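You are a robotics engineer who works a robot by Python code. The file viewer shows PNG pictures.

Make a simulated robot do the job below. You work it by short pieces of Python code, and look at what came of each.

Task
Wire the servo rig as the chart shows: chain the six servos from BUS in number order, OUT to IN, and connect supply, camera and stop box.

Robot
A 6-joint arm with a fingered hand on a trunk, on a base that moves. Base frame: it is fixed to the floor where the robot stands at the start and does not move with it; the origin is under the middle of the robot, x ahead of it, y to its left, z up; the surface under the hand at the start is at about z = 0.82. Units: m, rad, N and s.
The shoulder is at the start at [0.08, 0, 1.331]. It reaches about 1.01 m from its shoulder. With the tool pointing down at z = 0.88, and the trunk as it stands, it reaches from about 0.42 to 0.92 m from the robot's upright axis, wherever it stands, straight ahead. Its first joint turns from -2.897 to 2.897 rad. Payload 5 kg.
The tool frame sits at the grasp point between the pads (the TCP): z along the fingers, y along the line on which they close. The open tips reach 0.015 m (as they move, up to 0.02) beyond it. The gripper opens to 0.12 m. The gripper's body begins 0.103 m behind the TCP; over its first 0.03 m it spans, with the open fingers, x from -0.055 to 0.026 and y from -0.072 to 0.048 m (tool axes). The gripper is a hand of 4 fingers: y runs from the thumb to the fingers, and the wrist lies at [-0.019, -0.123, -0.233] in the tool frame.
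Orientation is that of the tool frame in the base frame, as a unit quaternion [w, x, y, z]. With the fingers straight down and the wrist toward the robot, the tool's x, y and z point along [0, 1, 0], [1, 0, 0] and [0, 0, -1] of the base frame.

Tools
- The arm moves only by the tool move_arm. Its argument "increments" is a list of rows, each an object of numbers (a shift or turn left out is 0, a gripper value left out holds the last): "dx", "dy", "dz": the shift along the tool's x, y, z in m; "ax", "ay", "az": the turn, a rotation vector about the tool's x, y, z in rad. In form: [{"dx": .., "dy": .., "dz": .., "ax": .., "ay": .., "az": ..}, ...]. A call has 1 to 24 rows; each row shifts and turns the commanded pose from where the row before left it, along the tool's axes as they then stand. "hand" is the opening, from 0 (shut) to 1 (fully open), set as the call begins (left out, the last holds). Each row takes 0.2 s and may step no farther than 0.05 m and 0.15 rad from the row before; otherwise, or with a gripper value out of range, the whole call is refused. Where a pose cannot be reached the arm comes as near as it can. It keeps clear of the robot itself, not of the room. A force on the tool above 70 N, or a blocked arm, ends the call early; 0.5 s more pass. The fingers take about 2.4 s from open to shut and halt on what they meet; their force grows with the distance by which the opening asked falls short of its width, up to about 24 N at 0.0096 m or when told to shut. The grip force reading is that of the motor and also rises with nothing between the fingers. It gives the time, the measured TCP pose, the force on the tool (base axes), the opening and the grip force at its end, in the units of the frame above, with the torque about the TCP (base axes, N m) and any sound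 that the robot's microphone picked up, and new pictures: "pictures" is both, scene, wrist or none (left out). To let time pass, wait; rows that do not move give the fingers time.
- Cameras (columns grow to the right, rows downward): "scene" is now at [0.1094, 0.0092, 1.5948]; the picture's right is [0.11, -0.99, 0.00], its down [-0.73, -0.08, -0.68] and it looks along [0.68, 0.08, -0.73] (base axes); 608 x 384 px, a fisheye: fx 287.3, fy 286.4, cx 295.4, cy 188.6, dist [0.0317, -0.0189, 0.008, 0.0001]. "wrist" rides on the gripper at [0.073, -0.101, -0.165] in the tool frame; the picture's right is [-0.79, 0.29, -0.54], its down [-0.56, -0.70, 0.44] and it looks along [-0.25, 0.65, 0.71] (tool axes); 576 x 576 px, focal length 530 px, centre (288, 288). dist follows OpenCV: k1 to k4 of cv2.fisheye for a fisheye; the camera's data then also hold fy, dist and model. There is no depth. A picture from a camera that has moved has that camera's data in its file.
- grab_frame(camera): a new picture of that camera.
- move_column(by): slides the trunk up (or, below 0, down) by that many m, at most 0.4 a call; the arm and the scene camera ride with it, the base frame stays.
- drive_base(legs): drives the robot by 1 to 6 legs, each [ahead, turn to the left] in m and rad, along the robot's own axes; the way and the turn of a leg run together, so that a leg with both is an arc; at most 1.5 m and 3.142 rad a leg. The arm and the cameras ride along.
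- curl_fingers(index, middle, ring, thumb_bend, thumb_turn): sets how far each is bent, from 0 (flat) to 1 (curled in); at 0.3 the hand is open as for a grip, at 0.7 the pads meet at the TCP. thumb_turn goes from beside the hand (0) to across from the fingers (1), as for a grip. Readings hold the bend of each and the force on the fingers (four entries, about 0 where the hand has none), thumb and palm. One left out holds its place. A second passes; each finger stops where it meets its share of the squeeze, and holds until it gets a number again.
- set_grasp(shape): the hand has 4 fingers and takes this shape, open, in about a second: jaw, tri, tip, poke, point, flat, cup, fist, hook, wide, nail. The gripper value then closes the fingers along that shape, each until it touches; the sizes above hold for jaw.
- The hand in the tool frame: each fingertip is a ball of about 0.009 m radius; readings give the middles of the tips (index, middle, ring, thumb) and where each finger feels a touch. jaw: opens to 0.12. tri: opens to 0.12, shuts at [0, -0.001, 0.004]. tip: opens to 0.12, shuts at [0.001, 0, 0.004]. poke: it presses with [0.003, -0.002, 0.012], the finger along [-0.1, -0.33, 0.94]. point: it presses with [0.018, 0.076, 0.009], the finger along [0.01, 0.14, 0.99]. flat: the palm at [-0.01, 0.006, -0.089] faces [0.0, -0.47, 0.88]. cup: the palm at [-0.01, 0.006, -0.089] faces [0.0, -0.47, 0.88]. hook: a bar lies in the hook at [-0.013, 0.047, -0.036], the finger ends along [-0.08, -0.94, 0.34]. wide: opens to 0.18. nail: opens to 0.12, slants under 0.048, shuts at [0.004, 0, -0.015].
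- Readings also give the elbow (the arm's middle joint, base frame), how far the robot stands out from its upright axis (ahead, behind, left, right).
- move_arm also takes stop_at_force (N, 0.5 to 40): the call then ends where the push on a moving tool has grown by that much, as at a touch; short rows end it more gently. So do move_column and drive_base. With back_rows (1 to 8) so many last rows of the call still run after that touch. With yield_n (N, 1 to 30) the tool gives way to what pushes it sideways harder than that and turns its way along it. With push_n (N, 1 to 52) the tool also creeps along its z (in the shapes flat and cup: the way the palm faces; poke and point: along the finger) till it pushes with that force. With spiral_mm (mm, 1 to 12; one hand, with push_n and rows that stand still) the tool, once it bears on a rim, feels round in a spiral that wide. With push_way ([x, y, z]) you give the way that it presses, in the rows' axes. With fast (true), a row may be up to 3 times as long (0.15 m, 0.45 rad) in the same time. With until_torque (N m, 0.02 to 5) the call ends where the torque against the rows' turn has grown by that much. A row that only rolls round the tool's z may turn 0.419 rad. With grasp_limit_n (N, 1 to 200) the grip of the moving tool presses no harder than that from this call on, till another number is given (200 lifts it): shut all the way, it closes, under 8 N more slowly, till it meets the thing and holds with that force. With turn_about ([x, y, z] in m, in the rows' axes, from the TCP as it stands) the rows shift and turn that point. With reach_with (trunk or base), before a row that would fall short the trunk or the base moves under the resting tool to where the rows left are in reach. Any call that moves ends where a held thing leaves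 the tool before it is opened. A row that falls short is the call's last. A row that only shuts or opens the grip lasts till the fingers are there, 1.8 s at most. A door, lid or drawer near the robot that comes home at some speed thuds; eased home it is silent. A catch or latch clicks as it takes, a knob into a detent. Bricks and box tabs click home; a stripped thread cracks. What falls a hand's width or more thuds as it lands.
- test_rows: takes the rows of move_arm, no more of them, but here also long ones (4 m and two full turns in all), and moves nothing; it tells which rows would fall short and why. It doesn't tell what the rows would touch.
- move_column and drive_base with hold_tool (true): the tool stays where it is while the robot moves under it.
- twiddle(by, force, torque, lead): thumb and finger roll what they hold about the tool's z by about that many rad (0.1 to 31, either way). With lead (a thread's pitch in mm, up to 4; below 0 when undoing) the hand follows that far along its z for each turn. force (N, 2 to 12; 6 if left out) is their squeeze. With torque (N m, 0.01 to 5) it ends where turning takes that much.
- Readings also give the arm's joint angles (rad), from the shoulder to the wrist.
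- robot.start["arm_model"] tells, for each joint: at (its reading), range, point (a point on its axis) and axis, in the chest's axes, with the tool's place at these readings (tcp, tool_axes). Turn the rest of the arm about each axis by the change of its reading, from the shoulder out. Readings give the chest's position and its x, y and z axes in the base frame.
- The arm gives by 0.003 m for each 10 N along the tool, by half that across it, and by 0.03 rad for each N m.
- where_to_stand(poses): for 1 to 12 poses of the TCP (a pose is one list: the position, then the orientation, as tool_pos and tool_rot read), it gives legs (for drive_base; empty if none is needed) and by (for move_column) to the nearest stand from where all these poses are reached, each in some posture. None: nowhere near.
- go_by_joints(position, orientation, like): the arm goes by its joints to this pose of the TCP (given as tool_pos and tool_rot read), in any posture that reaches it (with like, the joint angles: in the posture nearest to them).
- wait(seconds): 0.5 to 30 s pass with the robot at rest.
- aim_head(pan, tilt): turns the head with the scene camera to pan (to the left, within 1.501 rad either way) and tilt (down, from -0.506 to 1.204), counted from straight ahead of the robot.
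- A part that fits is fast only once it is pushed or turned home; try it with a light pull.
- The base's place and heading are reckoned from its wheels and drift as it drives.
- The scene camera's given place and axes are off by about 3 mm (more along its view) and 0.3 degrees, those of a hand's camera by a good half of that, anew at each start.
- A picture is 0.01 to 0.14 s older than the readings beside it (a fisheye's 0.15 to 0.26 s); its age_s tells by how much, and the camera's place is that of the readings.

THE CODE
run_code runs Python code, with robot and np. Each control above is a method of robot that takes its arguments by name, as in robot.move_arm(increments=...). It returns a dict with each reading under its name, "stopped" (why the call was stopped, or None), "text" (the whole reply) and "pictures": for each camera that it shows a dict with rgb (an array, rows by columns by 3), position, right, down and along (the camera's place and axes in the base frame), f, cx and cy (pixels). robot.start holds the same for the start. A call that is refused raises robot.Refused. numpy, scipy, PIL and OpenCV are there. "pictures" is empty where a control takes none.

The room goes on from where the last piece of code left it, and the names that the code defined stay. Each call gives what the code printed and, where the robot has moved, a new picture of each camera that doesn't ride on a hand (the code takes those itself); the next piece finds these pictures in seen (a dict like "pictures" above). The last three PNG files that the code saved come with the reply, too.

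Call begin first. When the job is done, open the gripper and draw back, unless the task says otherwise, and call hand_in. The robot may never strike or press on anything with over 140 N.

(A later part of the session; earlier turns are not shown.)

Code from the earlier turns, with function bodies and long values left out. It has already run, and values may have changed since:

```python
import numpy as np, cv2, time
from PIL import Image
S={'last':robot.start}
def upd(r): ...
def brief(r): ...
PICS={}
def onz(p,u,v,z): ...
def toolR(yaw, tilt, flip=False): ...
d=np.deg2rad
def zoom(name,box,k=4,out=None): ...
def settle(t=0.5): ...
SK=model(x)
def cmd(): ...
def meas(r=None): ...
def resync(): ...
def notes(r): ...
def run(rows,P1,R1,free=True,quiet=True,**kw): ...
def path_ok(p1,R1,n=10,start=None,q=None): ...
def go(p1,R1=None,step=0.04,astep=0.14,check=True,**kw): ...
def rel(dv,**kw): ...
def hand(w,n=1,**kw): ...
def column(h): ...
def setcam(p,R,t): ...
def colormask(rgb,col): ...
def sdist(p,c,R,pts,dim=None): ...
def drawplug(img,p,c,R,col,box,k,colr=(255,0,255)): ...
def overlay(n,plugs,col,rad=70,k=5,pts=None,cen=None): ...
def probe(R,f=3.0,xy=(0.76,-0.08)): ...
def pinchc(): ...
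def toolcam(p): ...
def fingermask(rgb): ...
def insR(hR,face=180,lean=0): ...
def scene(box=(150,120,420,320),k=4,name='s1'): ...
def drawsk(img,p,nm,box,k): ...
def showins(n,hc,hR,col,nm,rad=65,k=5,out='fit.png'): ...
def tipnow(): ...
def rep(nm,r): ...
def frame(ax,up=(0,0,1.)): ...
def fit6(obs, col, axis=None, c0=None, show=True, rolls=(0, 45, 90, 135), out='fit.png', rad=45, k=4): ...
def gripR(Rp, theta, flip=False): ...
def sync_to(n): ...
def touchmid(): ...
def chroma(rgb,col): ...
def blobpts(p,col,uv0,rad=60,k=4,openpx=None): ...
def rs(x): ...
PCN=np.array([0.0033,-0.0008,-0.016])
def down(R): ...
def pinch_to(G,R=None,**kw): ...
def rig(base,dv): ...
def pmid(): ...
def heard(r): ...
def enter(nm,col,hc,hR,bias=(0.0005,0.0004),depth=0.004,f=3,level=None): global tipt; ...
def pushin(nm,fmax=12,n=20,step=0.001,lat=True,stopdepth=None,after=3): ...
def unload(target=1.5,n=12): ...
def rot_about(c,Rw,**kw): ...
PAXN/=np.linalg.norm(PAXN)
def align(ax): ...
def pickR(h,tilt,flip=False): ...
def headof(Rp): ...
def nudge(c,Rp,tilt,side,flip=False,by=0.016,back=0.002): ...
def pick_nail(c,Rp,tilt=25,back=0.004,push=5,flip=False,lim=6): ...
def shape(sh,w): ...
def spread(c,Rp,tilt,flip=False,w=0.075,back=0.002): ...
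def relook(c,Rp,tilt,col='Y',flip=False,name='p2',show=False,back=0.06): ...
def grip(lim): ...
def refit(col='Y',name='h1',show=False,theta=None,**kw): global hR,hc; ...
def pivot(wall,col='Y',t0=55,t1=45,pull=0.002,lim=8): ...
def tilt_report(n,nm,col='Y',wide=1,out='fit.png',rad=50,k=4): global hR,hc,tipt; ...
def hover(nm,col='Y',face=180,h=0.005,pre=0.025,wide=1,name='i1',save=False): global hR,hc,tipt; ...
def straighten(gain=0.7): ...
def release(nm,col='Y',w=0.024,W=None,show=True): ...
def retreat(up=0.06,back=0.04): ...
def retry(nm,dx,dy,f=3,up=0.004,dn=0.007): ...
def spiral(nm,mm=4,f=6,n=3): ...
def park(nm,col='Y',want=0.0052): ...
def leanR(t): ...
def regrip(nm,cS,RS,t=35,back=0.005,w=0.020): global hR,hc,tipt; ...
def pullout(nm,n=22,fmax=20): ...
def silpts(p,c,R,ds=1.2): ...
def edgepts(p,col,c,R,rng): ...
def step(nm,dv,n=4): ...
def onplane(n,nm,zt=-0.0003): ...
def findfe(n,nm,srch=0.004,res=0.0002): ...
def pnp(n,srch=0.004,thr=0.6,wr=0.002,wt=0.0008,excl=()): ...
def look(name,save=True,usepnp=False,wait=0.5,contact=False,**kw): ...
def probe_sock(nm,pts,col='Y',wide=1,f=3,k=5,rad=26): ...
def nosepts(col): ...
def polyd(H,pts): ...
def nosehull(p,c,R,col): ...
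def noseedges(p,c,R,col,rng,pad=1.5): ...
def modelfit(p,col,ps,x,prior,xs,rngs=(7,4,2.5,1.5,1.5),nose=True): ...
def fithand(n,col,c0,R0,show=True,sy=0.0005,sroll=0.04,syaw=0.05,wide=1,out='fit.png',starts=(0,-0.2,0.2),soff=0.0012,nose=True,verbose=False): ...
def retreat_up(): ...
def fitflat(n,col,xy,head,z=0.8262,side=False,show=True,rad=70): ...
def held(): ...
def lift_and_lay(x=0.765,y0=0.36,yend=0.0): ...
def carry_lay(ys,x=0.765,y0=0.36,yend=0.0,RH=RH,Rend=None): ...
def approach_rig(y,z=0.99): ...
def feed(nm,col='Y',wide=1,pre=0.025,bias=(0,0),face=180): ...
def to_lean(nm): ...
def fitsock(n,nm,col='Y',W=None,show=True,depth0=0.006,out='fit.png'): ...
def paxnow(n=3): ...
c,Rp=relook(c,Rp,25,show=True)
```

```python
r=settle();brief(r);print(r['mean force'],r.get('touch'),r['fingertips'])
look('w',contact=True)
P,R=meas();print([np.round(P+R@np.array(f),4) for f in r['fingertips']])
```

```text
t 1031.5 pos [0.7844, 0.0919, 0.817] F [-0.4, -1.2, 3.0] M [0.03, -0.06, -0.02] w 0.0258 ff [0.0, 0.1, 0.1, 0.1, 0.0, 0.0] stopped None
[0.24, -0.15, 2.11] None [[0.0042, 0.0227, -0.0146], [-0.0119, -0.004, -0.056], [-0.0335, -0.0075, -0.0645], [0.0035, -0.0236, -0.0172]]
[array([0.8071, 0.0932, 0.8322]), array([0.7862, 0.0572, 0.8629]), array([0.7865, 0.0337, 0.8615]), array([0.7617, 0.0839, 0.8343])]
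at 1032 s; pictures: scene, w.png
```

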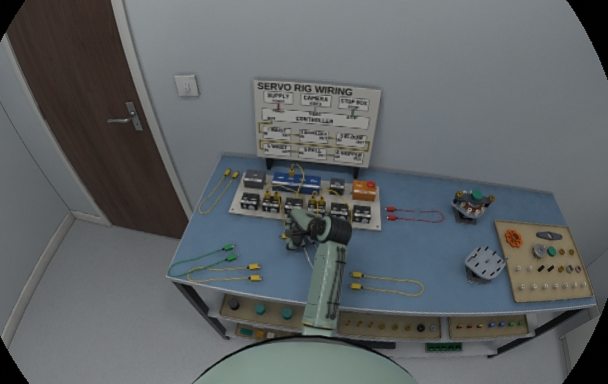

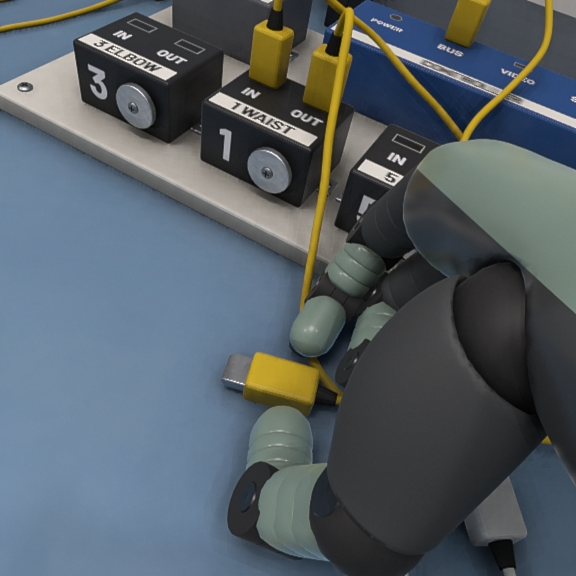

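```python
def pick_nail(c,Rp,tilt=25,back=0.004,push=5,flip=False,lim=6,slide=0,maxe=2.6,full=200):
    h=headof(Rp);a=np.array([np.cos(h),np.sin(h),0]);R=pickR(h,tilt,flip)
    G=c-back*a;G[2]=c[2]-0.006+0.010
    go(G+slide*a+[0,0,0.03]-R@PCN,R);go(G+slide*a+[0,0,0.012]-R@PCN,R,step=0.01)
    if slide:
        r=go(G+slide*a+[0,0,0.003]-R@PCN,R,step=0.003,stop_at_force=3)
        r=go(G+[0,0,0.003]-R@PCN,R,step=0.004,stop_at_force=3,free=False)
        if r['stopped']: raise RuntimeError('slide stopped')
    r=go(G+[0,0,-0.005]-R@PCN,R,step=0.0015,stop_at_force=3);e=(meas()[0]+R@PCN-G)*1e3;print('touch at',np.round(e,1),r.get('touch'))
    if e[2]>maxe: raise RuntimeError('early touch')
    r=upd(robot.move_arm(increments=[{}]*4,push_n=push,push_way=down(R)));notes(r)
    r=upd(robot.move_arm(increments=[{}]*8,hand=0,grasp_limit_n=lim,push_n=push,push_way=down(R)));notes(r);resync()
    Pg=meas()[0];Pg[:2]=0.5*(Pg[:2]+(G-R@PCN)[:2]);S['cmd']=(Pg-[0,0,0.0015],R);S['n']=2
    print('closed',np.round((Pg+R@PCN-G)*1e3,1),r['gripper_width'],r['finger forces'])
    hc=R.T@(c-Pg);hR=R.T@Rp
    rel([0,0,0.016],step=0.008)
    r=upd(robot.move_arm(increments=[{}]*4,hand=0,grasp_limit_n=full));notes(r);print('lifted',r['gripper_width'],r['finger forces'],r.get('touch'))
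    S['pax']=PAXN.copy();S['pc']=pmid()
    return hc,hR
rel([0,0,0.035],step=0.008)
c,Rp=relook(c,Rp,25,show=False)
hc,hR=pick_nail(c,Rp,25,back=0.005,slide=0.035);S['off']=0.0035
rel([0,0,0.02],step=0.01)
refit('Y',show=True)
Image.fromarray(PICS['h1']['rgb']).save('w.png')
```

```text
flat [0.7834 0.0946 0.8262] 103.1 inl 191 204
t 1041.1 pos [0.7854, 0.095, 0.817] F [-0.2, 0.3, 2.1] M [-0.01, -0.12, -0.01] w 0.0259 ff [0.1, 0.0, 0.0, 0.0, 0.0, 0.1] stopped stopped in row 4: the force on the tool changed by as much as was asked; the commanded pose now lies on the row's line, as far along as the tool got
touch at [0.7 1.4 2.7] None
Traceback (most recent call last):
  File "code125", line 22, in <module>
    hc,hR=pick_nail(c,Rp,25,back=0.005,slide=0.035);S['off']=0.0035
          ~~~~~~~~~^^^^^^^^^^^^^^^^^^^^^^^^^^^^^^^^
  File "code125", line 10, in pick_nail
    if e[2]>maxe: raise RuntimeError('early touch')
                  ^^^^^^^^^^^^^^^^^^^^^^^^^^^^^^^^^
RuntimeError: early touch
at 1041 s; pictures: scene
```

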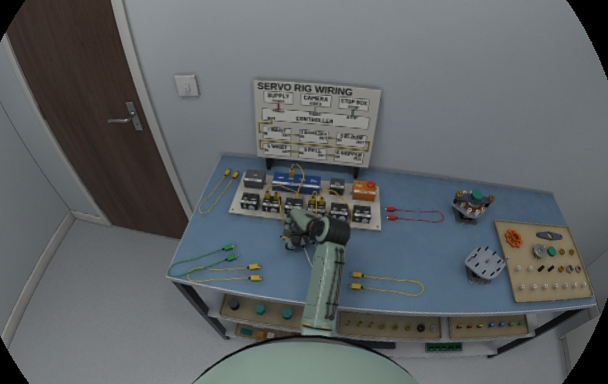

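```python
r=settle();brief(r);print(r['mean force'],r.get('touch'),r['fingertips'])
look('w',contact=True)
P,R=meas();print([np.round(P+R@np.array(f),4) for f in r['fingertips']])
print(r['text'])
zoom('w',(230,260,400,430),5)
```

```text
t 1041.6 pos [0.7854, 0.095, 0.8169] F [-0.2, 0.8, 3.3] M [0.0, -0.08, -0.02] w 0.0259 ff [0.1, 0.1, 0.0, 0.0, 0.0, 0.1] stopped None
[-0.12, 0.45, 2.61] None [[0.0039, 0.022, -0.0146], [-0.0119, -0.004, -0.056], [-0.0335, -0.0075, -0.0645], [0.003, -0.0232, -0.0166]]
[array([0.8074, 0.0957, 0.8321]), array([0.7865, 0.0602, 0.8628]), array([0.7866, 0.0368, 0.8614]), array([0.763 , 0.0871, 0.8333])]
time: 1041.6
tool_pos: [0.7854, 0.095, 0.8169]
tool_rot: [-0.163, 0.635, 0.742, 0.142]
contact_force: [-0.2, 0.8, 3.3]
mean force: [-0.12, 0.45, 2.61]
moment: [0.0, -0.08, -0.02]
gripper_width: 0.0259
gripper_force: 0.1
shape: nail
bend: [0.72, 0.93, 0.95, 0.48, 1.0]
finger forces: [0.1, 0.1, 0.0, 0.0, 0.0, 0.1]
fingertips: [[0.0039, 0.022, -0.0146], [-0.0119, -0.004, -0.056], [-0.0335, -0.0075, -0.0645], [0.003, -0.0232, -0.0166]]
joint angles: [0.082, 0.154, 0.0, 1.772, 0.506, -1.346, -0.061]
elbow: [0.3531, -0.0104, 0.9389]
trunk travel left (down, up): [-0.613, 0.227]
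robot x, y, heading: [0.1746, 0.0013, -0.008]
stands out: [0.688, 0.296, 0.338, 0.338]
chest position: [0.1701, 0.0002, 1.3334]
chest axes: [[1.0, -0.0052, 0.0002], [0.0052, 1.0, 0.0], [-0.0002, 0.0, 1.0]]
head pan, tilt: [0.115, 0.82]
at 1042 s; pictures: scene, w.png, w_z.png
```

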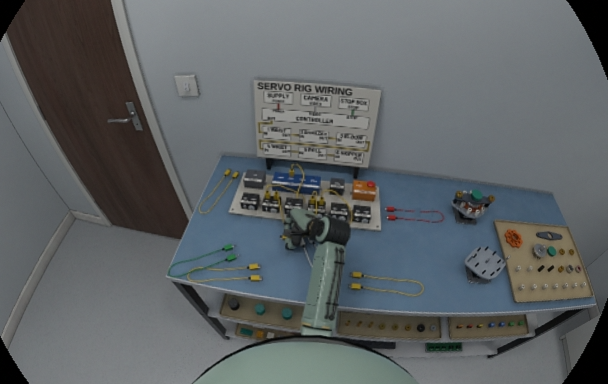

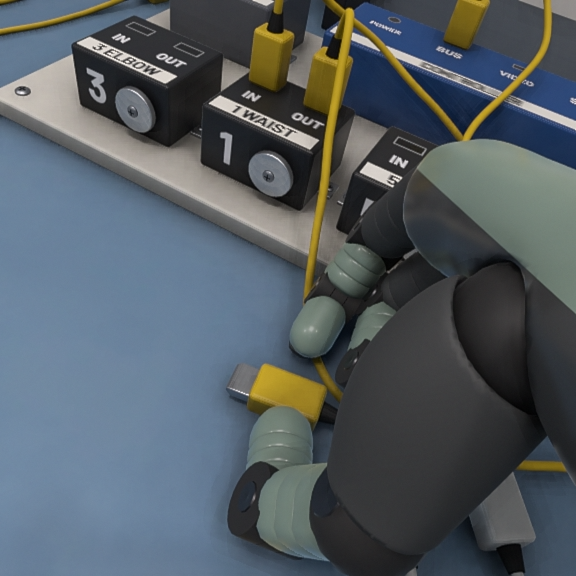

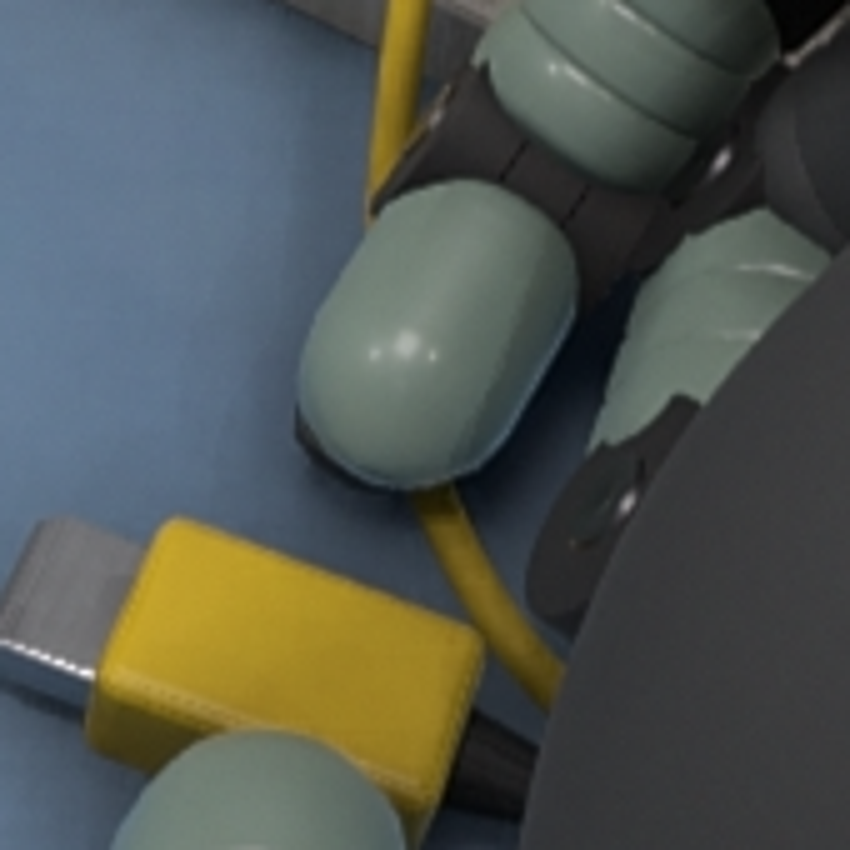

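```python
sync_to('w');rel([0,0,0.03],step=0.008)
c,Rp=relook(c,Rp,25,show=False)
h=headof(Rp);a=np.array([np.cos(h),np.sin(h),0]);R=pickR(h,25)
G=c+0.005*a;G[2]=c[2]+0.004
go(G+[0,0,0.03]-R@PCN,R);go(G+[0,0,0.012]-R@PCN,R,step=0.01)
r=go(G+[0,0,-0.005]-R@PCN,R,step=0.0015,stop_at_force=3);e=(meas()[0]+R@PCN-G)*1e3;print('touch at',np.round(e,1),r.get('touch'))
r=upd(robot.move_arm(increments=[{}]*8,hand=0,grasp_limit_n=5,push_n=3,push_way=down(R)));notes(r);resync();brief(r)
look('w',contact=True)
```

```text
flat [0.7805 0.093  0.8262] 99.7 inl 188 206
t 1048.9 pos [0.7799, 0.1023, 0.8163] F [1.2, 0.3, 2.0] M [-0.03, -0.08, -0.02] w 0.0262 ff [0.0, 0.0, 0.1, 0.0, 0.1, 0.1] stopped stopped in row 10: the force on the tool changed by as much as was asked; the commanded pose now lies on the row's line, as far along as the tool got
touch at [-0.2  0.5  2. ] None
t 1051.4 pos [0.7794, 0.1024, 0.816] F [0.9, 0.8, 3.2] M [0.0, -0.04, 0.01] w 0.0106 ff [4.6, 0.0, 0.1, 0.1, 5.0, 0.1] stopped None
at 1052 s; pictures: scene, w.png
```

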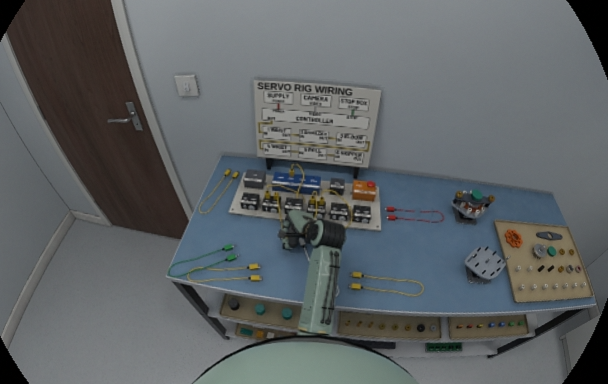

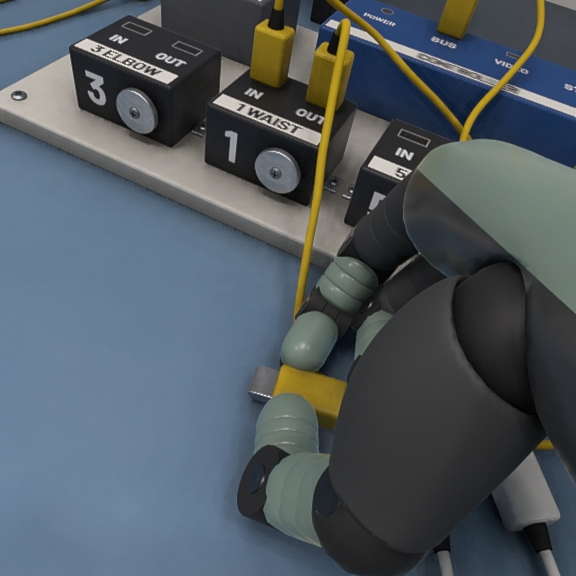

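```python
rel([0,0,0.003],free=False);grip(12)
r=rel([-0.008,0.045,0],step=0.005,free=False);r=settle();print(r['mean force'],r['finger forces'])
r=rel([0,0,-0.004],step=0.001,stop_at_force=2,free=False)
hand(0.026,5);rel([0,0,0.035],step=0.01)
c=c+[-0.008,0.045,0]
c,Rp=relook(c,Rp,25,show=True)
```

```text
[0.54, -0.57, 0.11] [10.4, 0.1, 0.0, 0.0, 10.3, 0.0]
t 1057.8 pos [0.7713, 0.1457, 0.817] F [-0.1, 0.0, 0.3] M [0.03, -0.01, 0.0] w 0.0093 ff [10.5, 0.1, 0.0, 0.0, 10.7, 0.0] stopped stopped in row 5: the force on the tool changed by as much as was asked; the commanded pose now lies on the row's line, as far along as the tool got
flat [0.7861 0.1082 0.8262] 102.1 inl 175 196
at 1062 s; pictures: scene, p2.png, fit.png
```

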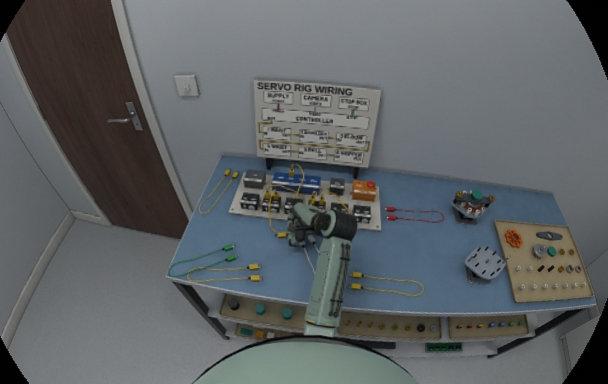

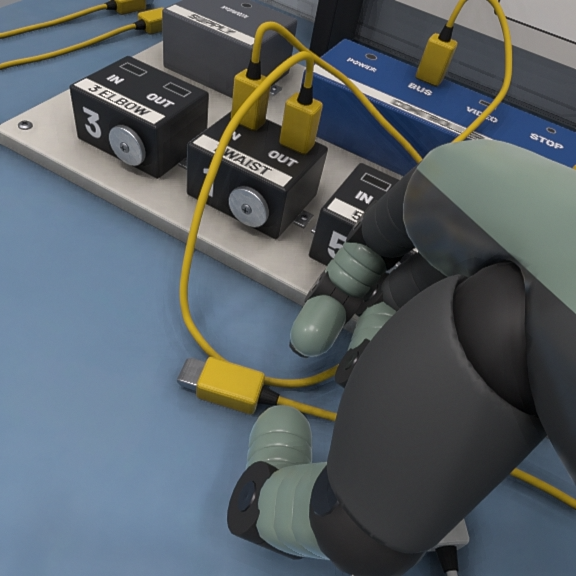

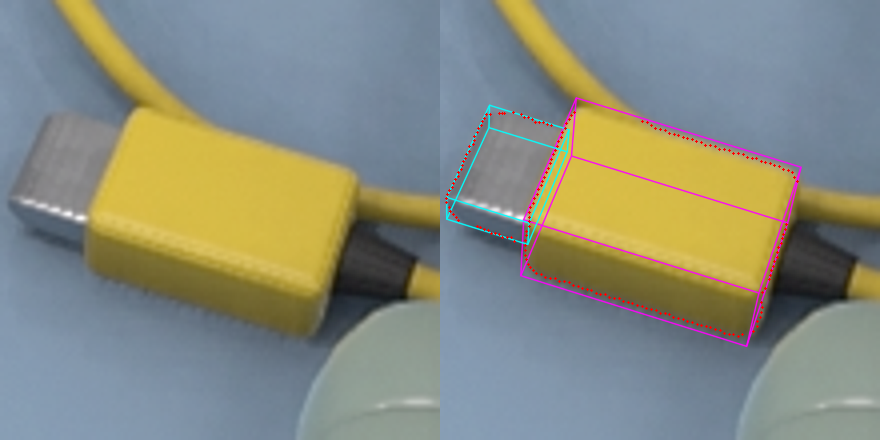

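```python
h=headof(Rp);a=np.array([np.cos(h),np.sin(h),0]);R=pickR(h,25)
G=c-0.004*a;G[2]=c[2]+0.004
go(G+[0,0,0.03]-R@PCN,R);go(G+[0,0,0.012]-R@PCN,R,step=0.01)
r=go(G+[0,0,0.0045]-R@PCN,R,step=0.0015,stop_at_force=3)
r=rel([-0.040,0.0,0],step=0.004,free=False,stop_at_force=4);r=settle();print(r['mean force'],r['finger forces'])
rel([0.003,0,0],free=False);rel([0,0,0.035],step=0.01)
c=c+[-0.033,0,0]
c,Rp=relook(c,Rp,25,show=True)
```

```text
[1.1, -0.6, 0.81] [0.0, 0.0, 0.3, 0.0, 0.0, 0.0]
flat [0.7565 0.0964 0.8262] 114.9 inl 187 223
at 1071 s; pictures: scene, p2.png, fit.png
```

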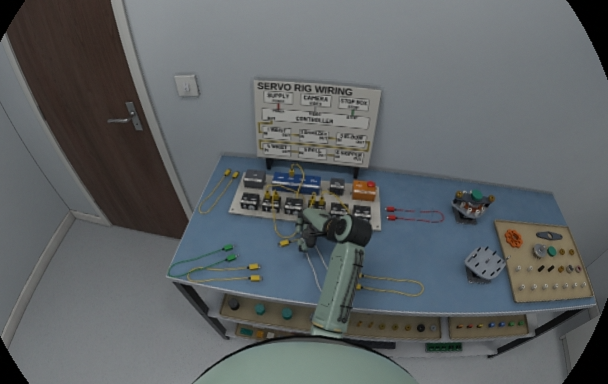

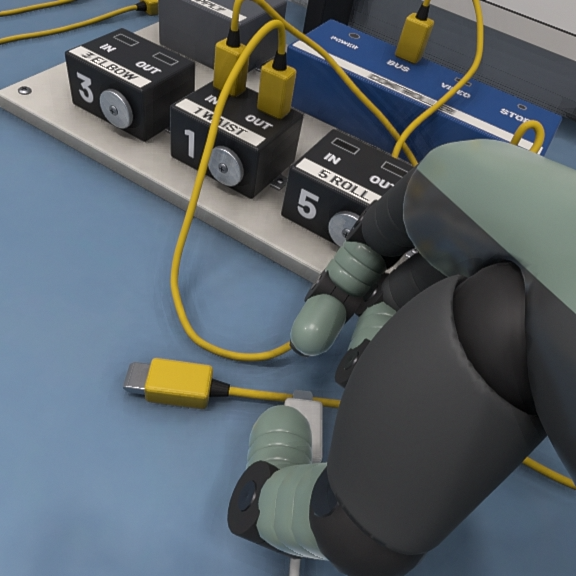

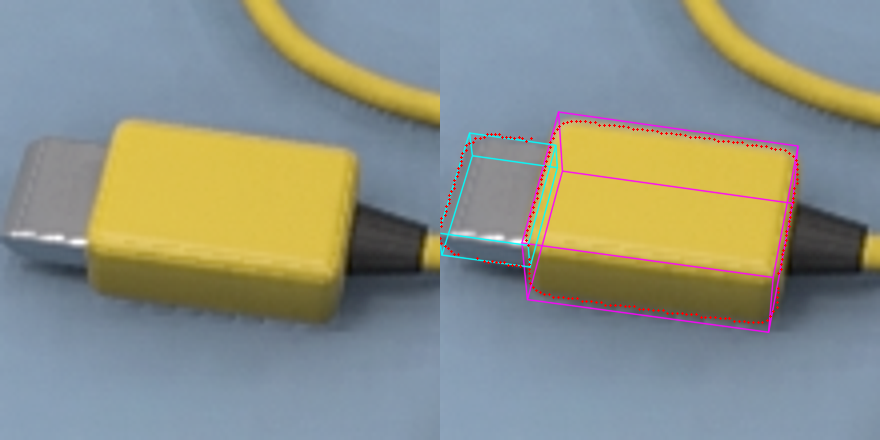

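```python
q=onz(PICS['p2'],205,345,0.822);print(Rp.T@(q-c))
q=onz(PICS['p2'],190,333,0.822);print(Rp.T@(q-c))
hand(0.019,4)
hc,hR=pick_nail(c,Rp,25,back=0.005,maxe=2.2);S['off']=0.0035
rel([0,0,0.02],step=0.005)
refit('Y',show=True)
Image.fromarray(PICS['h1']['rgb']).save('w.png')
```

```text
[-0.0071 -0.0236 -0.0042]
[ 0.0007 -0.029  -0.0042]
t 1077.2 pos [0.7601, 0.0965, 0.8167] F [-0.5, 0.6, 2.4] M [0.0, -0.05, -0.04] w 0.0194 ff [0.0, 0.0, 0.0, 0.0, 0.0, 0.0] stopped stopped in row 10: the force on the tool changed by as much as was asked; the commanded pose now lies on the row's line, as far along as the tool got
touch at [2.1 0.8 2.4] None
Traceback (most recent call last):
  File "code130", line 4, in <module>
    hc,hR=pick_nail(c,Rp,25,back=0.005,maxe=2.2);S['off']=0.0035
          ~~~~~~~~~^^^^^^^^^^^^^^^^^^^^^^^^^^^^^
  File "code125", line 10, in pick_nail
    if e[2]>maxe: raise RuntimeError('early touch')
                  ^^^^^^^^^^^^^^^^^^^^^^^^^^^^^^^^^
RuntimeError: early touch
at 1077 s; pictures: scene
```

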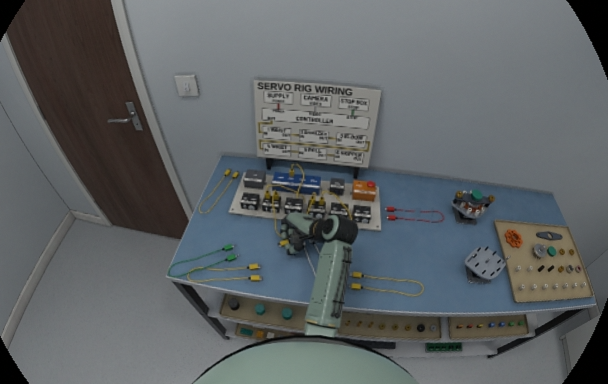

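```python
r=settle();brief(r);print(r['mean force'],r.get('touch'),r['fingertips'])
look('w',contact=True,save=False)
P,R=meas();print([np.round(P+R@np.array(f),4) for f in r['fingertips']])
zoom('w',(210,260,400,450),5)
```

```text
t 1077.8 pos [0.7601, 0.0961, 0.8171] F [1.2, 0.9, 3.6] M [-0.03, -0.08, 0.02] w 0.0194 ff [0.0, 0.1, 0.0, 0.1, 0.0, 0.1] stopped None
[0.6, 0.51, 3.0] None [[0.0041, 0.0186, -0.0143], [-0.011, -0.005, -0.0569], [-0.0327, -0.008, -0.0649], [0.0027, -0.0193, -0.0172]]
[array([0.7784, 0.1006, 0.8317]), array([0.7679, 0.0627, 0.8641]), array([0.7734, 0.0401, 0.8622]), array([0.744 , 0.0847, 0.8339])]
at 1078 s; pictures: scene, w_z.png
```

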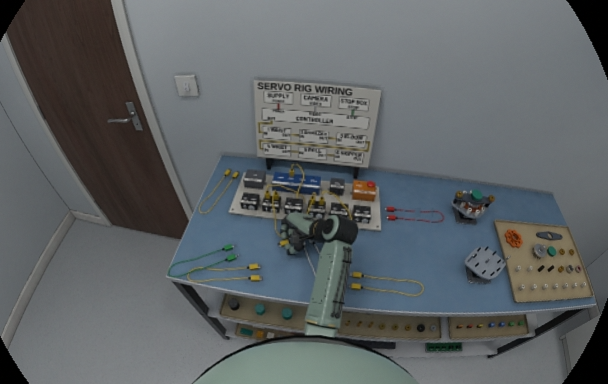

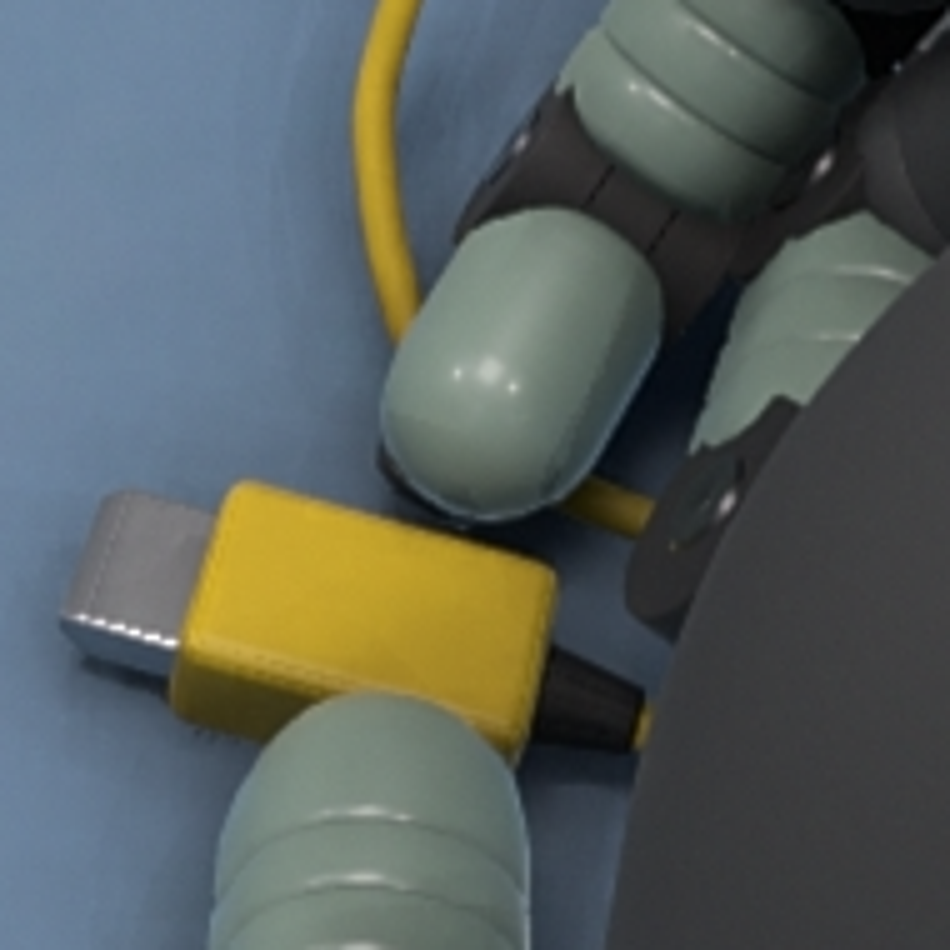

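```python
sync_to('w');rel([0,0,0.003],free=False)
v=Rp[:,1]*0.016;print(v)
rel(v,step=0.003,free=False)
r=rel([0,0,-0.010],step=0.001,stop_at_force=3,free=False)
r=settle();P,R=meas();print(r['mean force'],r['moment'],[np.round(P+R@np.array(f),4) for f in r['fingertips']])
look('w',contact=True,save=False);c2,Rp2,_=fitflat('w','Y',c+v*0.6,headof(Rp),show=False)
print('pinch in plug',np.round(Rp2.T@(P+R@PCN-c2)*1e3,1))
zoom('w',(210,260,400,450),5)
```

```text
[-0.0145 -0.0067  0.    ]
t 1081.8 pos [0.7445, 0.0907, 0.8188] F [0.3, 1.0, 0.4] M [-0.03, 0.02, 0.02] w 0.0208 ff [0.1, 0.0, 1.2, 0.0, 0.1, 0.1] stopped stopped in row 5: the force on the tool changed by as much as was asked; the commanded pose now lies on the row's line, as far along as the tool got
[0.02, 0.01, 1.39] [-0.05, -0.06, -0.03] [array([0.7633, 0.0955, 0.8339]), array([0.7522, 0.0574, 0.8659]), array([0.7577, 0.0348, 0.8641]), array([0.7283, 0.0794, 0.8356])]
flat [0.7451 0.0889 0.8262] 131.8 inl 141 201
pinch in plug [-1.5  1.2  8.5]
at 1083 s; pictures: scene, w_z.png
```

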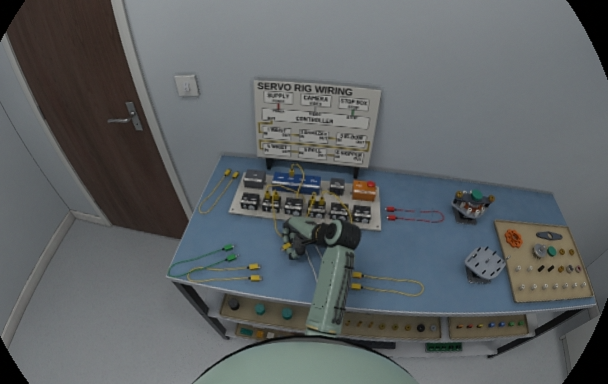

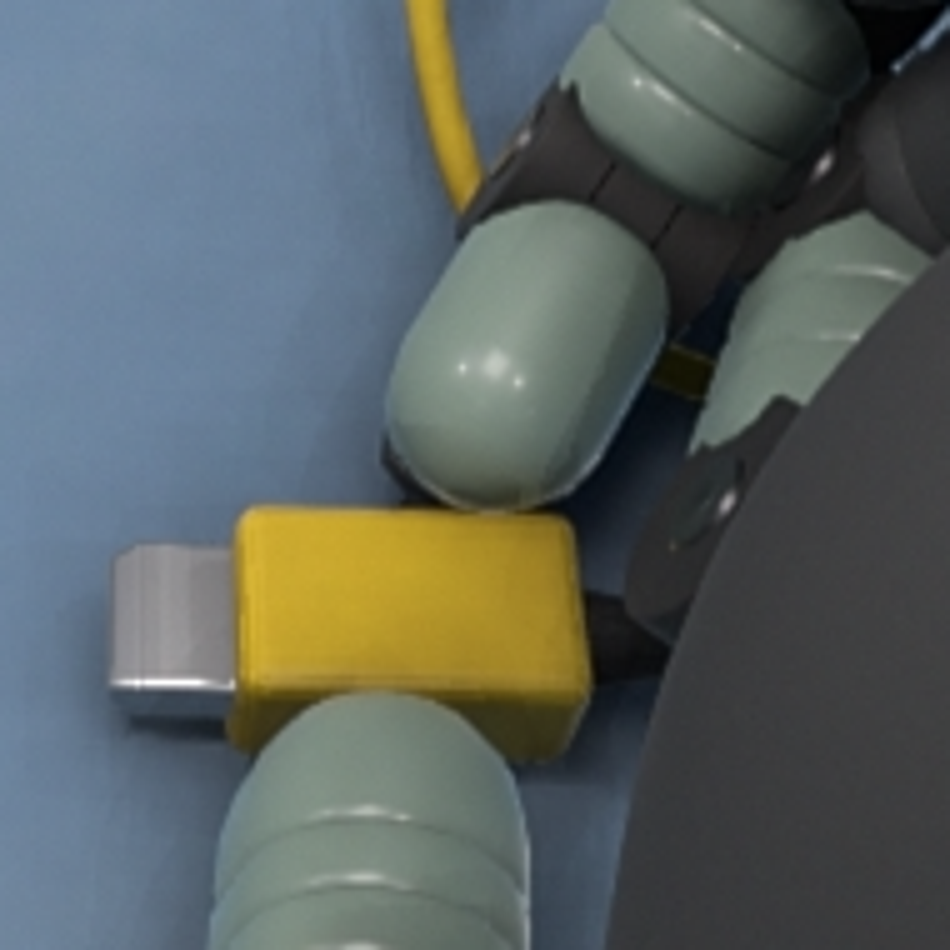

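```python
sync_to('w');rel([0,0,0.035],step=0.006);hand(0.022,3)
c,Rp=relook(c2,Rp2,15,show=True)
```

```text
flat [0.7449 0.0879 0.8262] 132.1 inl 183 223
at 1087 s; pictures: scene, p2.png, fit.png
```

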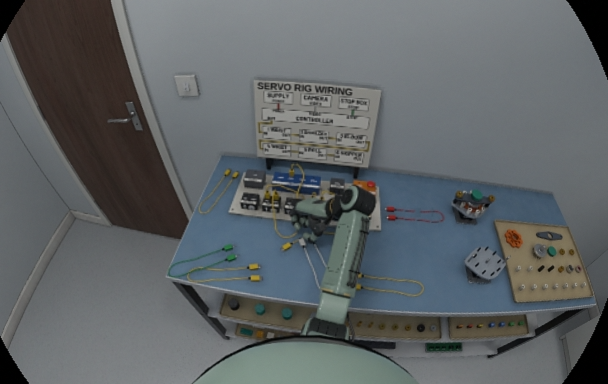

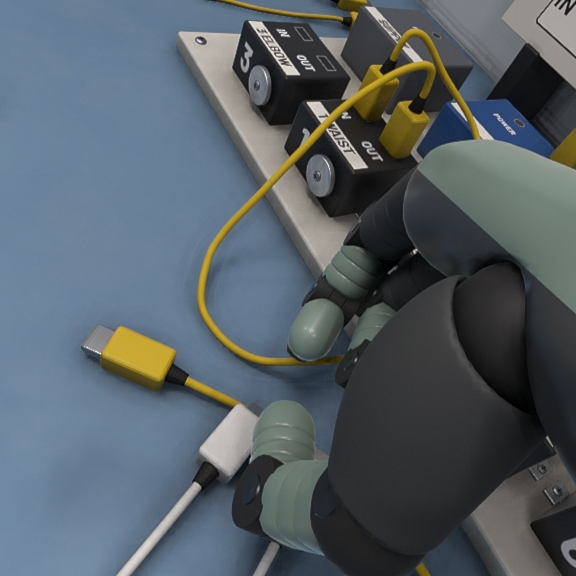

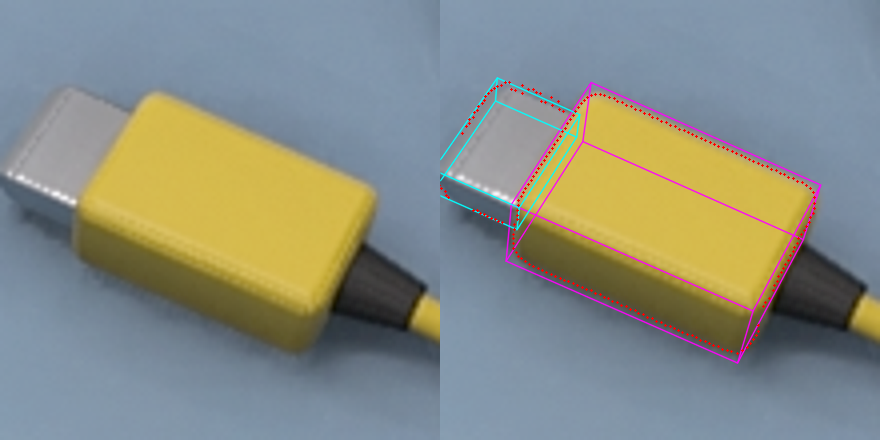

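```python
hand(0.025,3)
hc,hR=pick_nail(c,Rp,15,back=0.005,maxe=2.2);S['off']=0.0035
rel([0.004,0.002,0.02],step=0.005)
refit('Y',show=True)
Image.fromarray(PICS['h1']['rgb']).save('w.png')
```

```text
t 1091.7 pos [0.7487, 0.0847, 0.8146] F [-0.2, -1.0, 1.6] M [0.0, 0.02, 0.0] w 0.0258 ff [0.0, 0.1, 0.0, 0.0, 1.6, 0.0] stopped stopped in row 10: the force on the tool changed by as much as was asked; the commanded pose now lies on the row's line, as far along as the tool got
touch at [ 0.3 -0.9  0.7] [None, None, None, [-0.002, -0.0191, -0.0078]]
closed [ 0.8 -0.8  0.6] 0.0117 [5.7, 0.0, 0.1, 0.0, 8.6, 0.0]
lifted 0.0093 [10.7, 0.0, 0.0, 0.0, 10.7, 0.0] [[0.0024, 0.0066, -0.0119], None, None, [0.0022, -0.0093, -0.0132]]
hand fit inl 149 / 198 theta 76.1 roll,yaw -0.018 -0.007 pinch in plug [-6.5 -0.1  3. ]
at 1099 s; pictures: scene, fit.png, w.png
```

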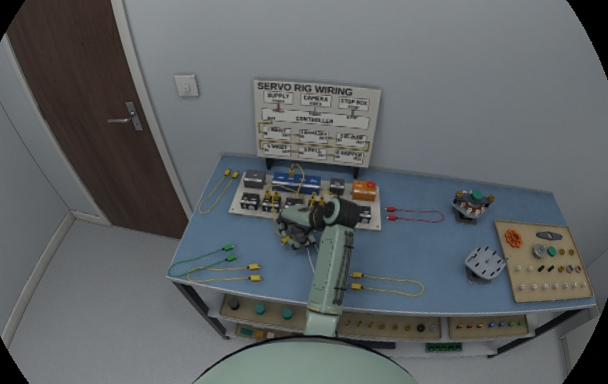

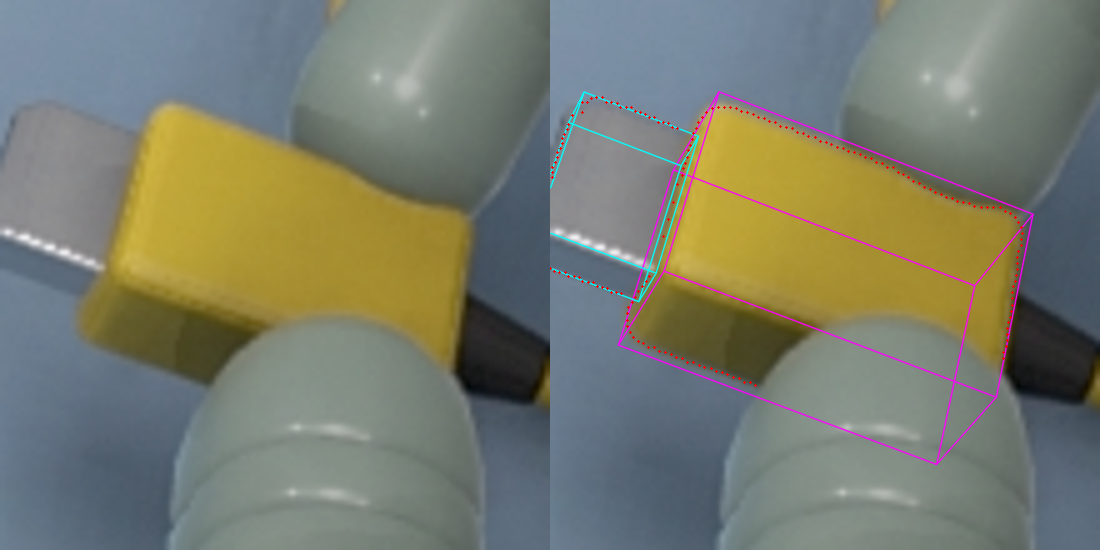

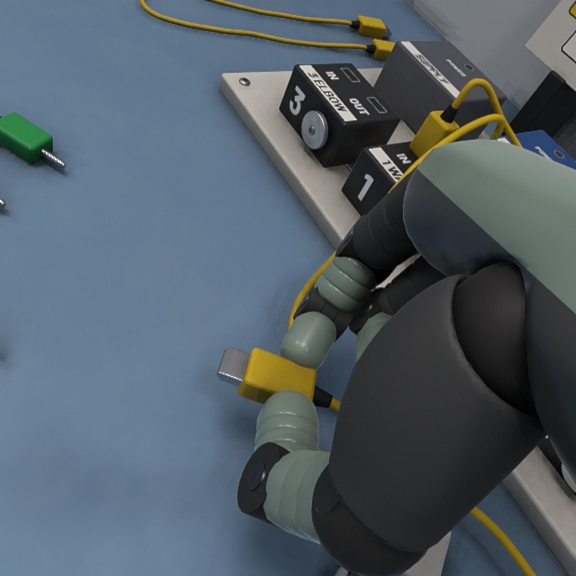

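```python
pinch_to([0.775,0.06,0.93],step=0.01);held()
pinch_to([0.79,0.02,1.05],toolR(d(100),d(20)),step=0.015,astep=0.06);r=settle();print(r['mean force']);held()
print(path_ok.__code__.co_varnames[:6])
pinch_to([0.78,0.04,1.17],step=0.012);r=settle(1);print(r['mean force']);held()
scene()
```

```text
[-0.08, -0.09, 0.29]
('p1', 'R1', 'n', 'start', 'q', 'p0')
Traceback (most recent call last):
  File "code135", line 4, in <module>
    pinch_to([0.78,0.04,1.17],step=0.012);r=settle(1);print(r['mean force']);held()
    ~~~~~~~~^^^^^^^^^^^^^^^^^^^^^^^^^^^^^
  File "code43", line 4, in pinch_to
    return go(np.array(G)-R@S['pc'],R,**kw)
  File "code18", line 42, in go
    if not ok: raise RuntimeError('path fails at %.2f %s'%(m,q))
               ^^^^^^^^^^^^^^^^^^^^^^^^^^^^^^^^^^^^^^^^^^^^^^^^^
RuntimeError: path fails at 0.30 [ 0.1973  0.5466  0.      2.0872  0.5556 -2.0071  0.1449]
at 1104 s; pictures: scene
```

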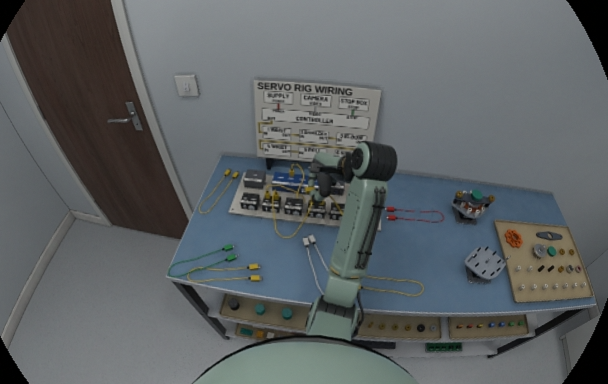

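```python
column(1.44);held();print(cmd()[0]+cmd()[1]@S['pc'])
pinch_to([0.78,0.12,1.15],step=0.012);r=settle(1);print(r['mean force']);held()
scene()
```

```text
[0.7896 0.0192 1.0503]
[-0.12, -0.04, -0.11]
at 1110 s; pictures: scene, s1.png
```

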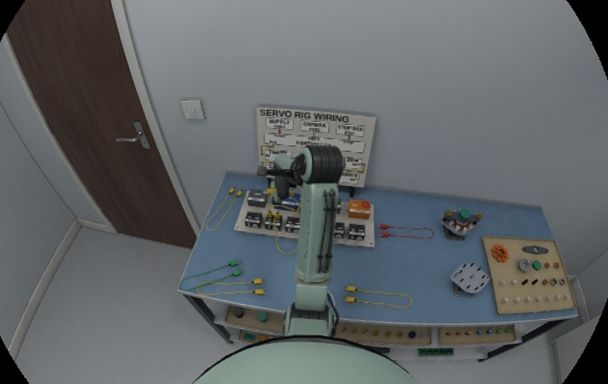

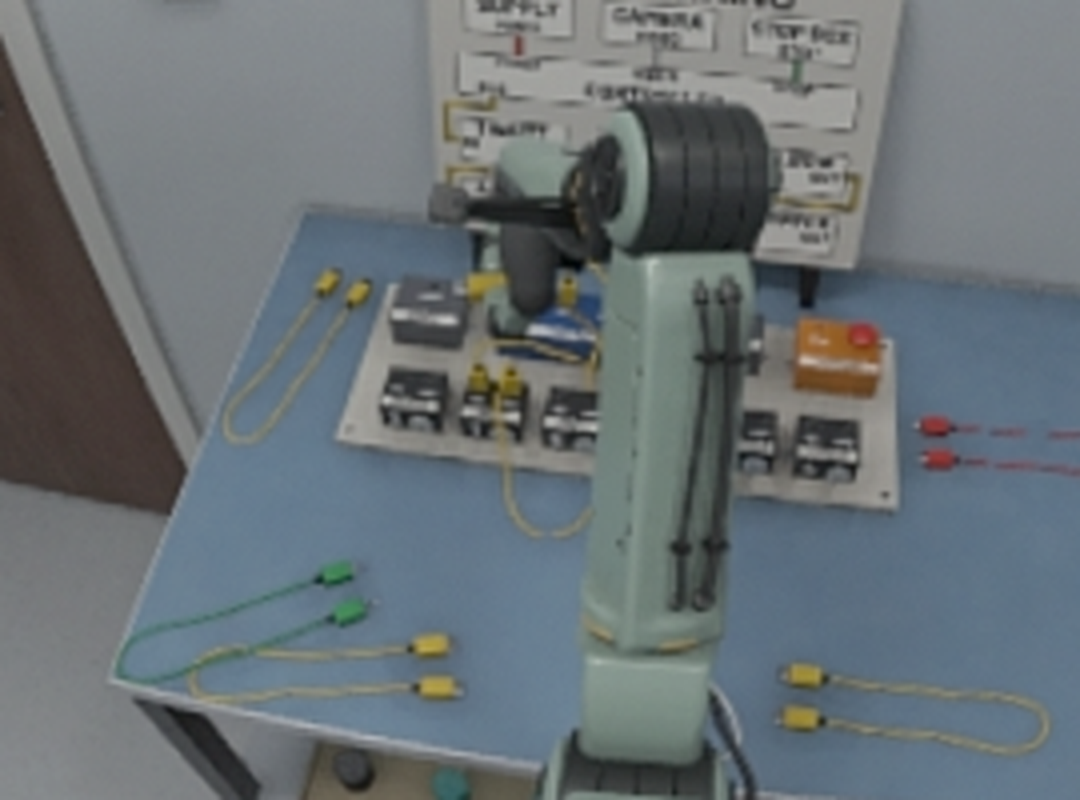

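```python
pinch_to([0.765,0.17,1.02],step=0.012);held();column(1.331)
pinch_to([0.80,0.22,0.98],toolR(d(-40),d(25),True),step=0.012,astep=0.08);r=settle();print(r['mean force']);held()
pinch_to([0.87,0.245,0.97],toolR(d(-15),d(45),True),step=0.012,astep=0.08);r=settle();print(r['mean force']);held()
refit('Y',show=True);Image.fromarray(PICS['h1']['rgb']).save('w.png');scene()
```

```text
[-0.05, 0.44, -0.37]
[0.16, 0.09, 0.03]
hand fit inl 124 / 180 theta 71.0 roll,yaw -0.025 0.077 pinch in plug [-6.5 -0.   3.8]
at 1121 s; pictures: scene, fit.png, w.png, s1.png
```

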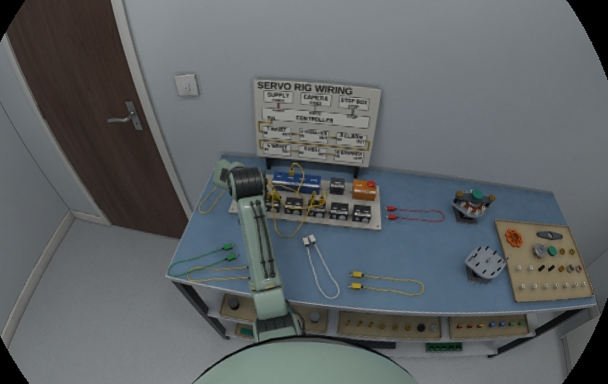

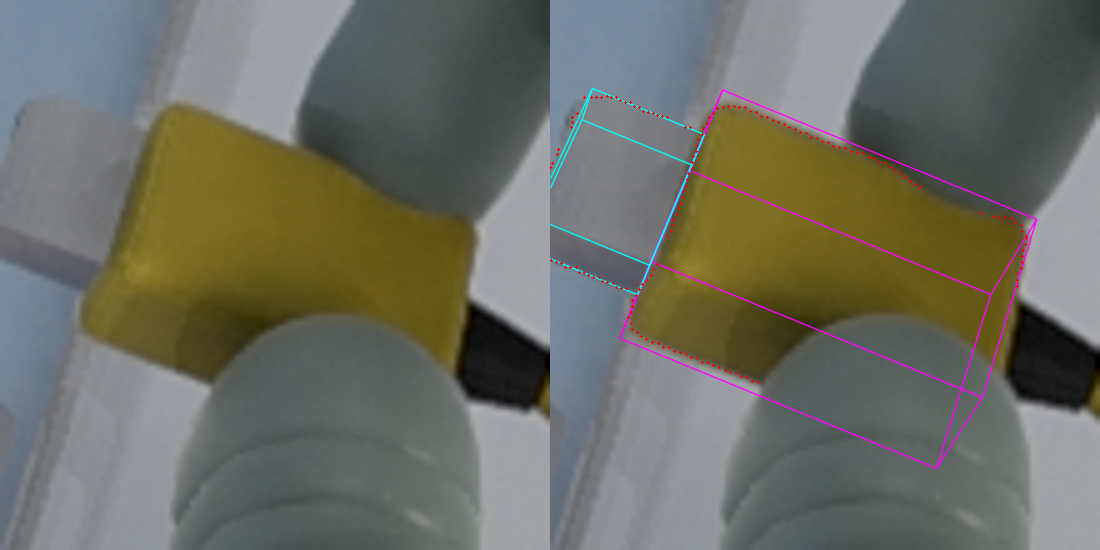

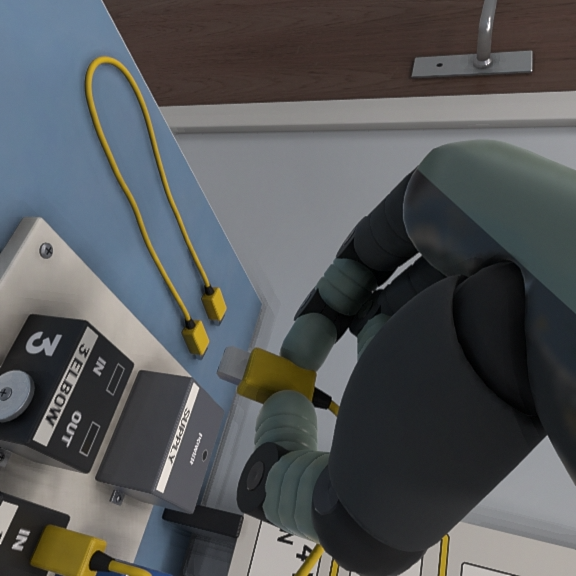

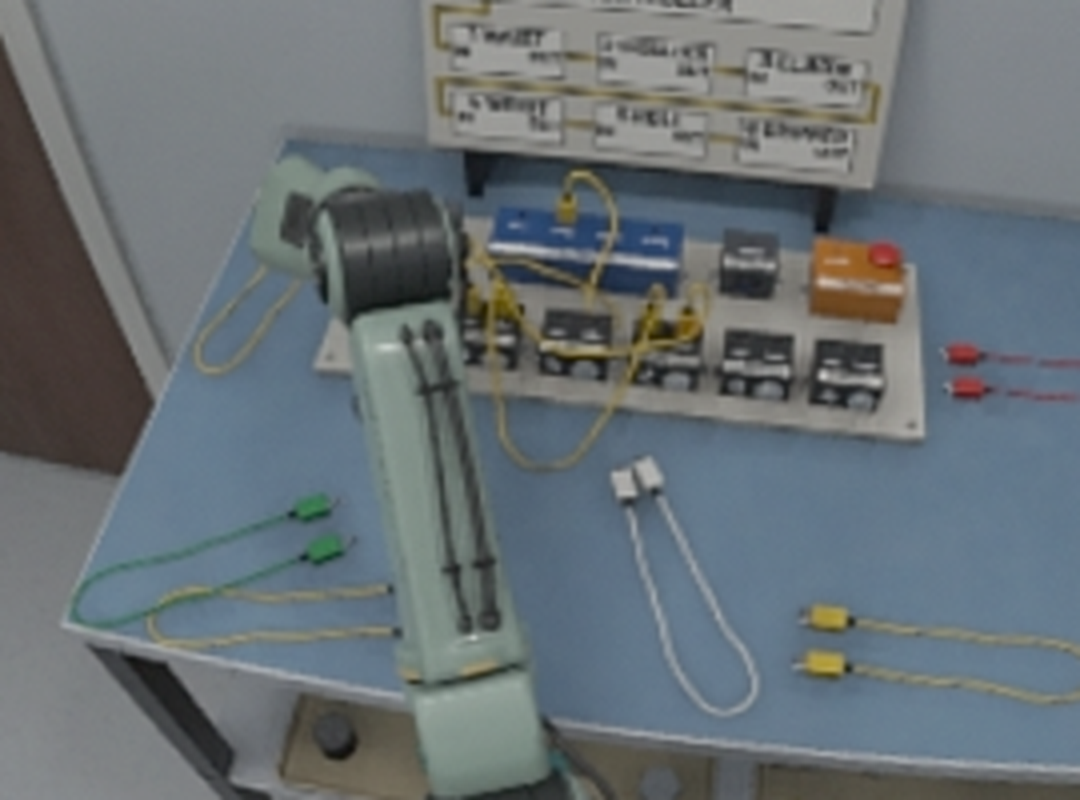

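```python
pivot(rig(SK['3I'],[0.011,-0.003,0]),'Y',t0=60,t1=47)
Image.fromarray(PICS['h1']['rgb']).save('w.png');scene()
```

```text
hand fit inl 127 / 182 theta 71.2 roll,yaw -0.015 0.079 pinch in plug [-7.   0.1  3.7]
pull [1.16, -0.39, -0.23] [4.8, 0.0, 0.0, 0.0, 5.0, 0.0]
turn [0.91, -0.02, 0.22] [4.5, 0.0, 0.1, 0.0, 4.6, 0.0]
hand fit inl 119 / 189 theta 52.2 roll,yaw 0.037 -0.045 pinch in plug [-6.   0.5  3.2]
at 1138 s; pictures: scene, fit.png, w.png, s1.png
```

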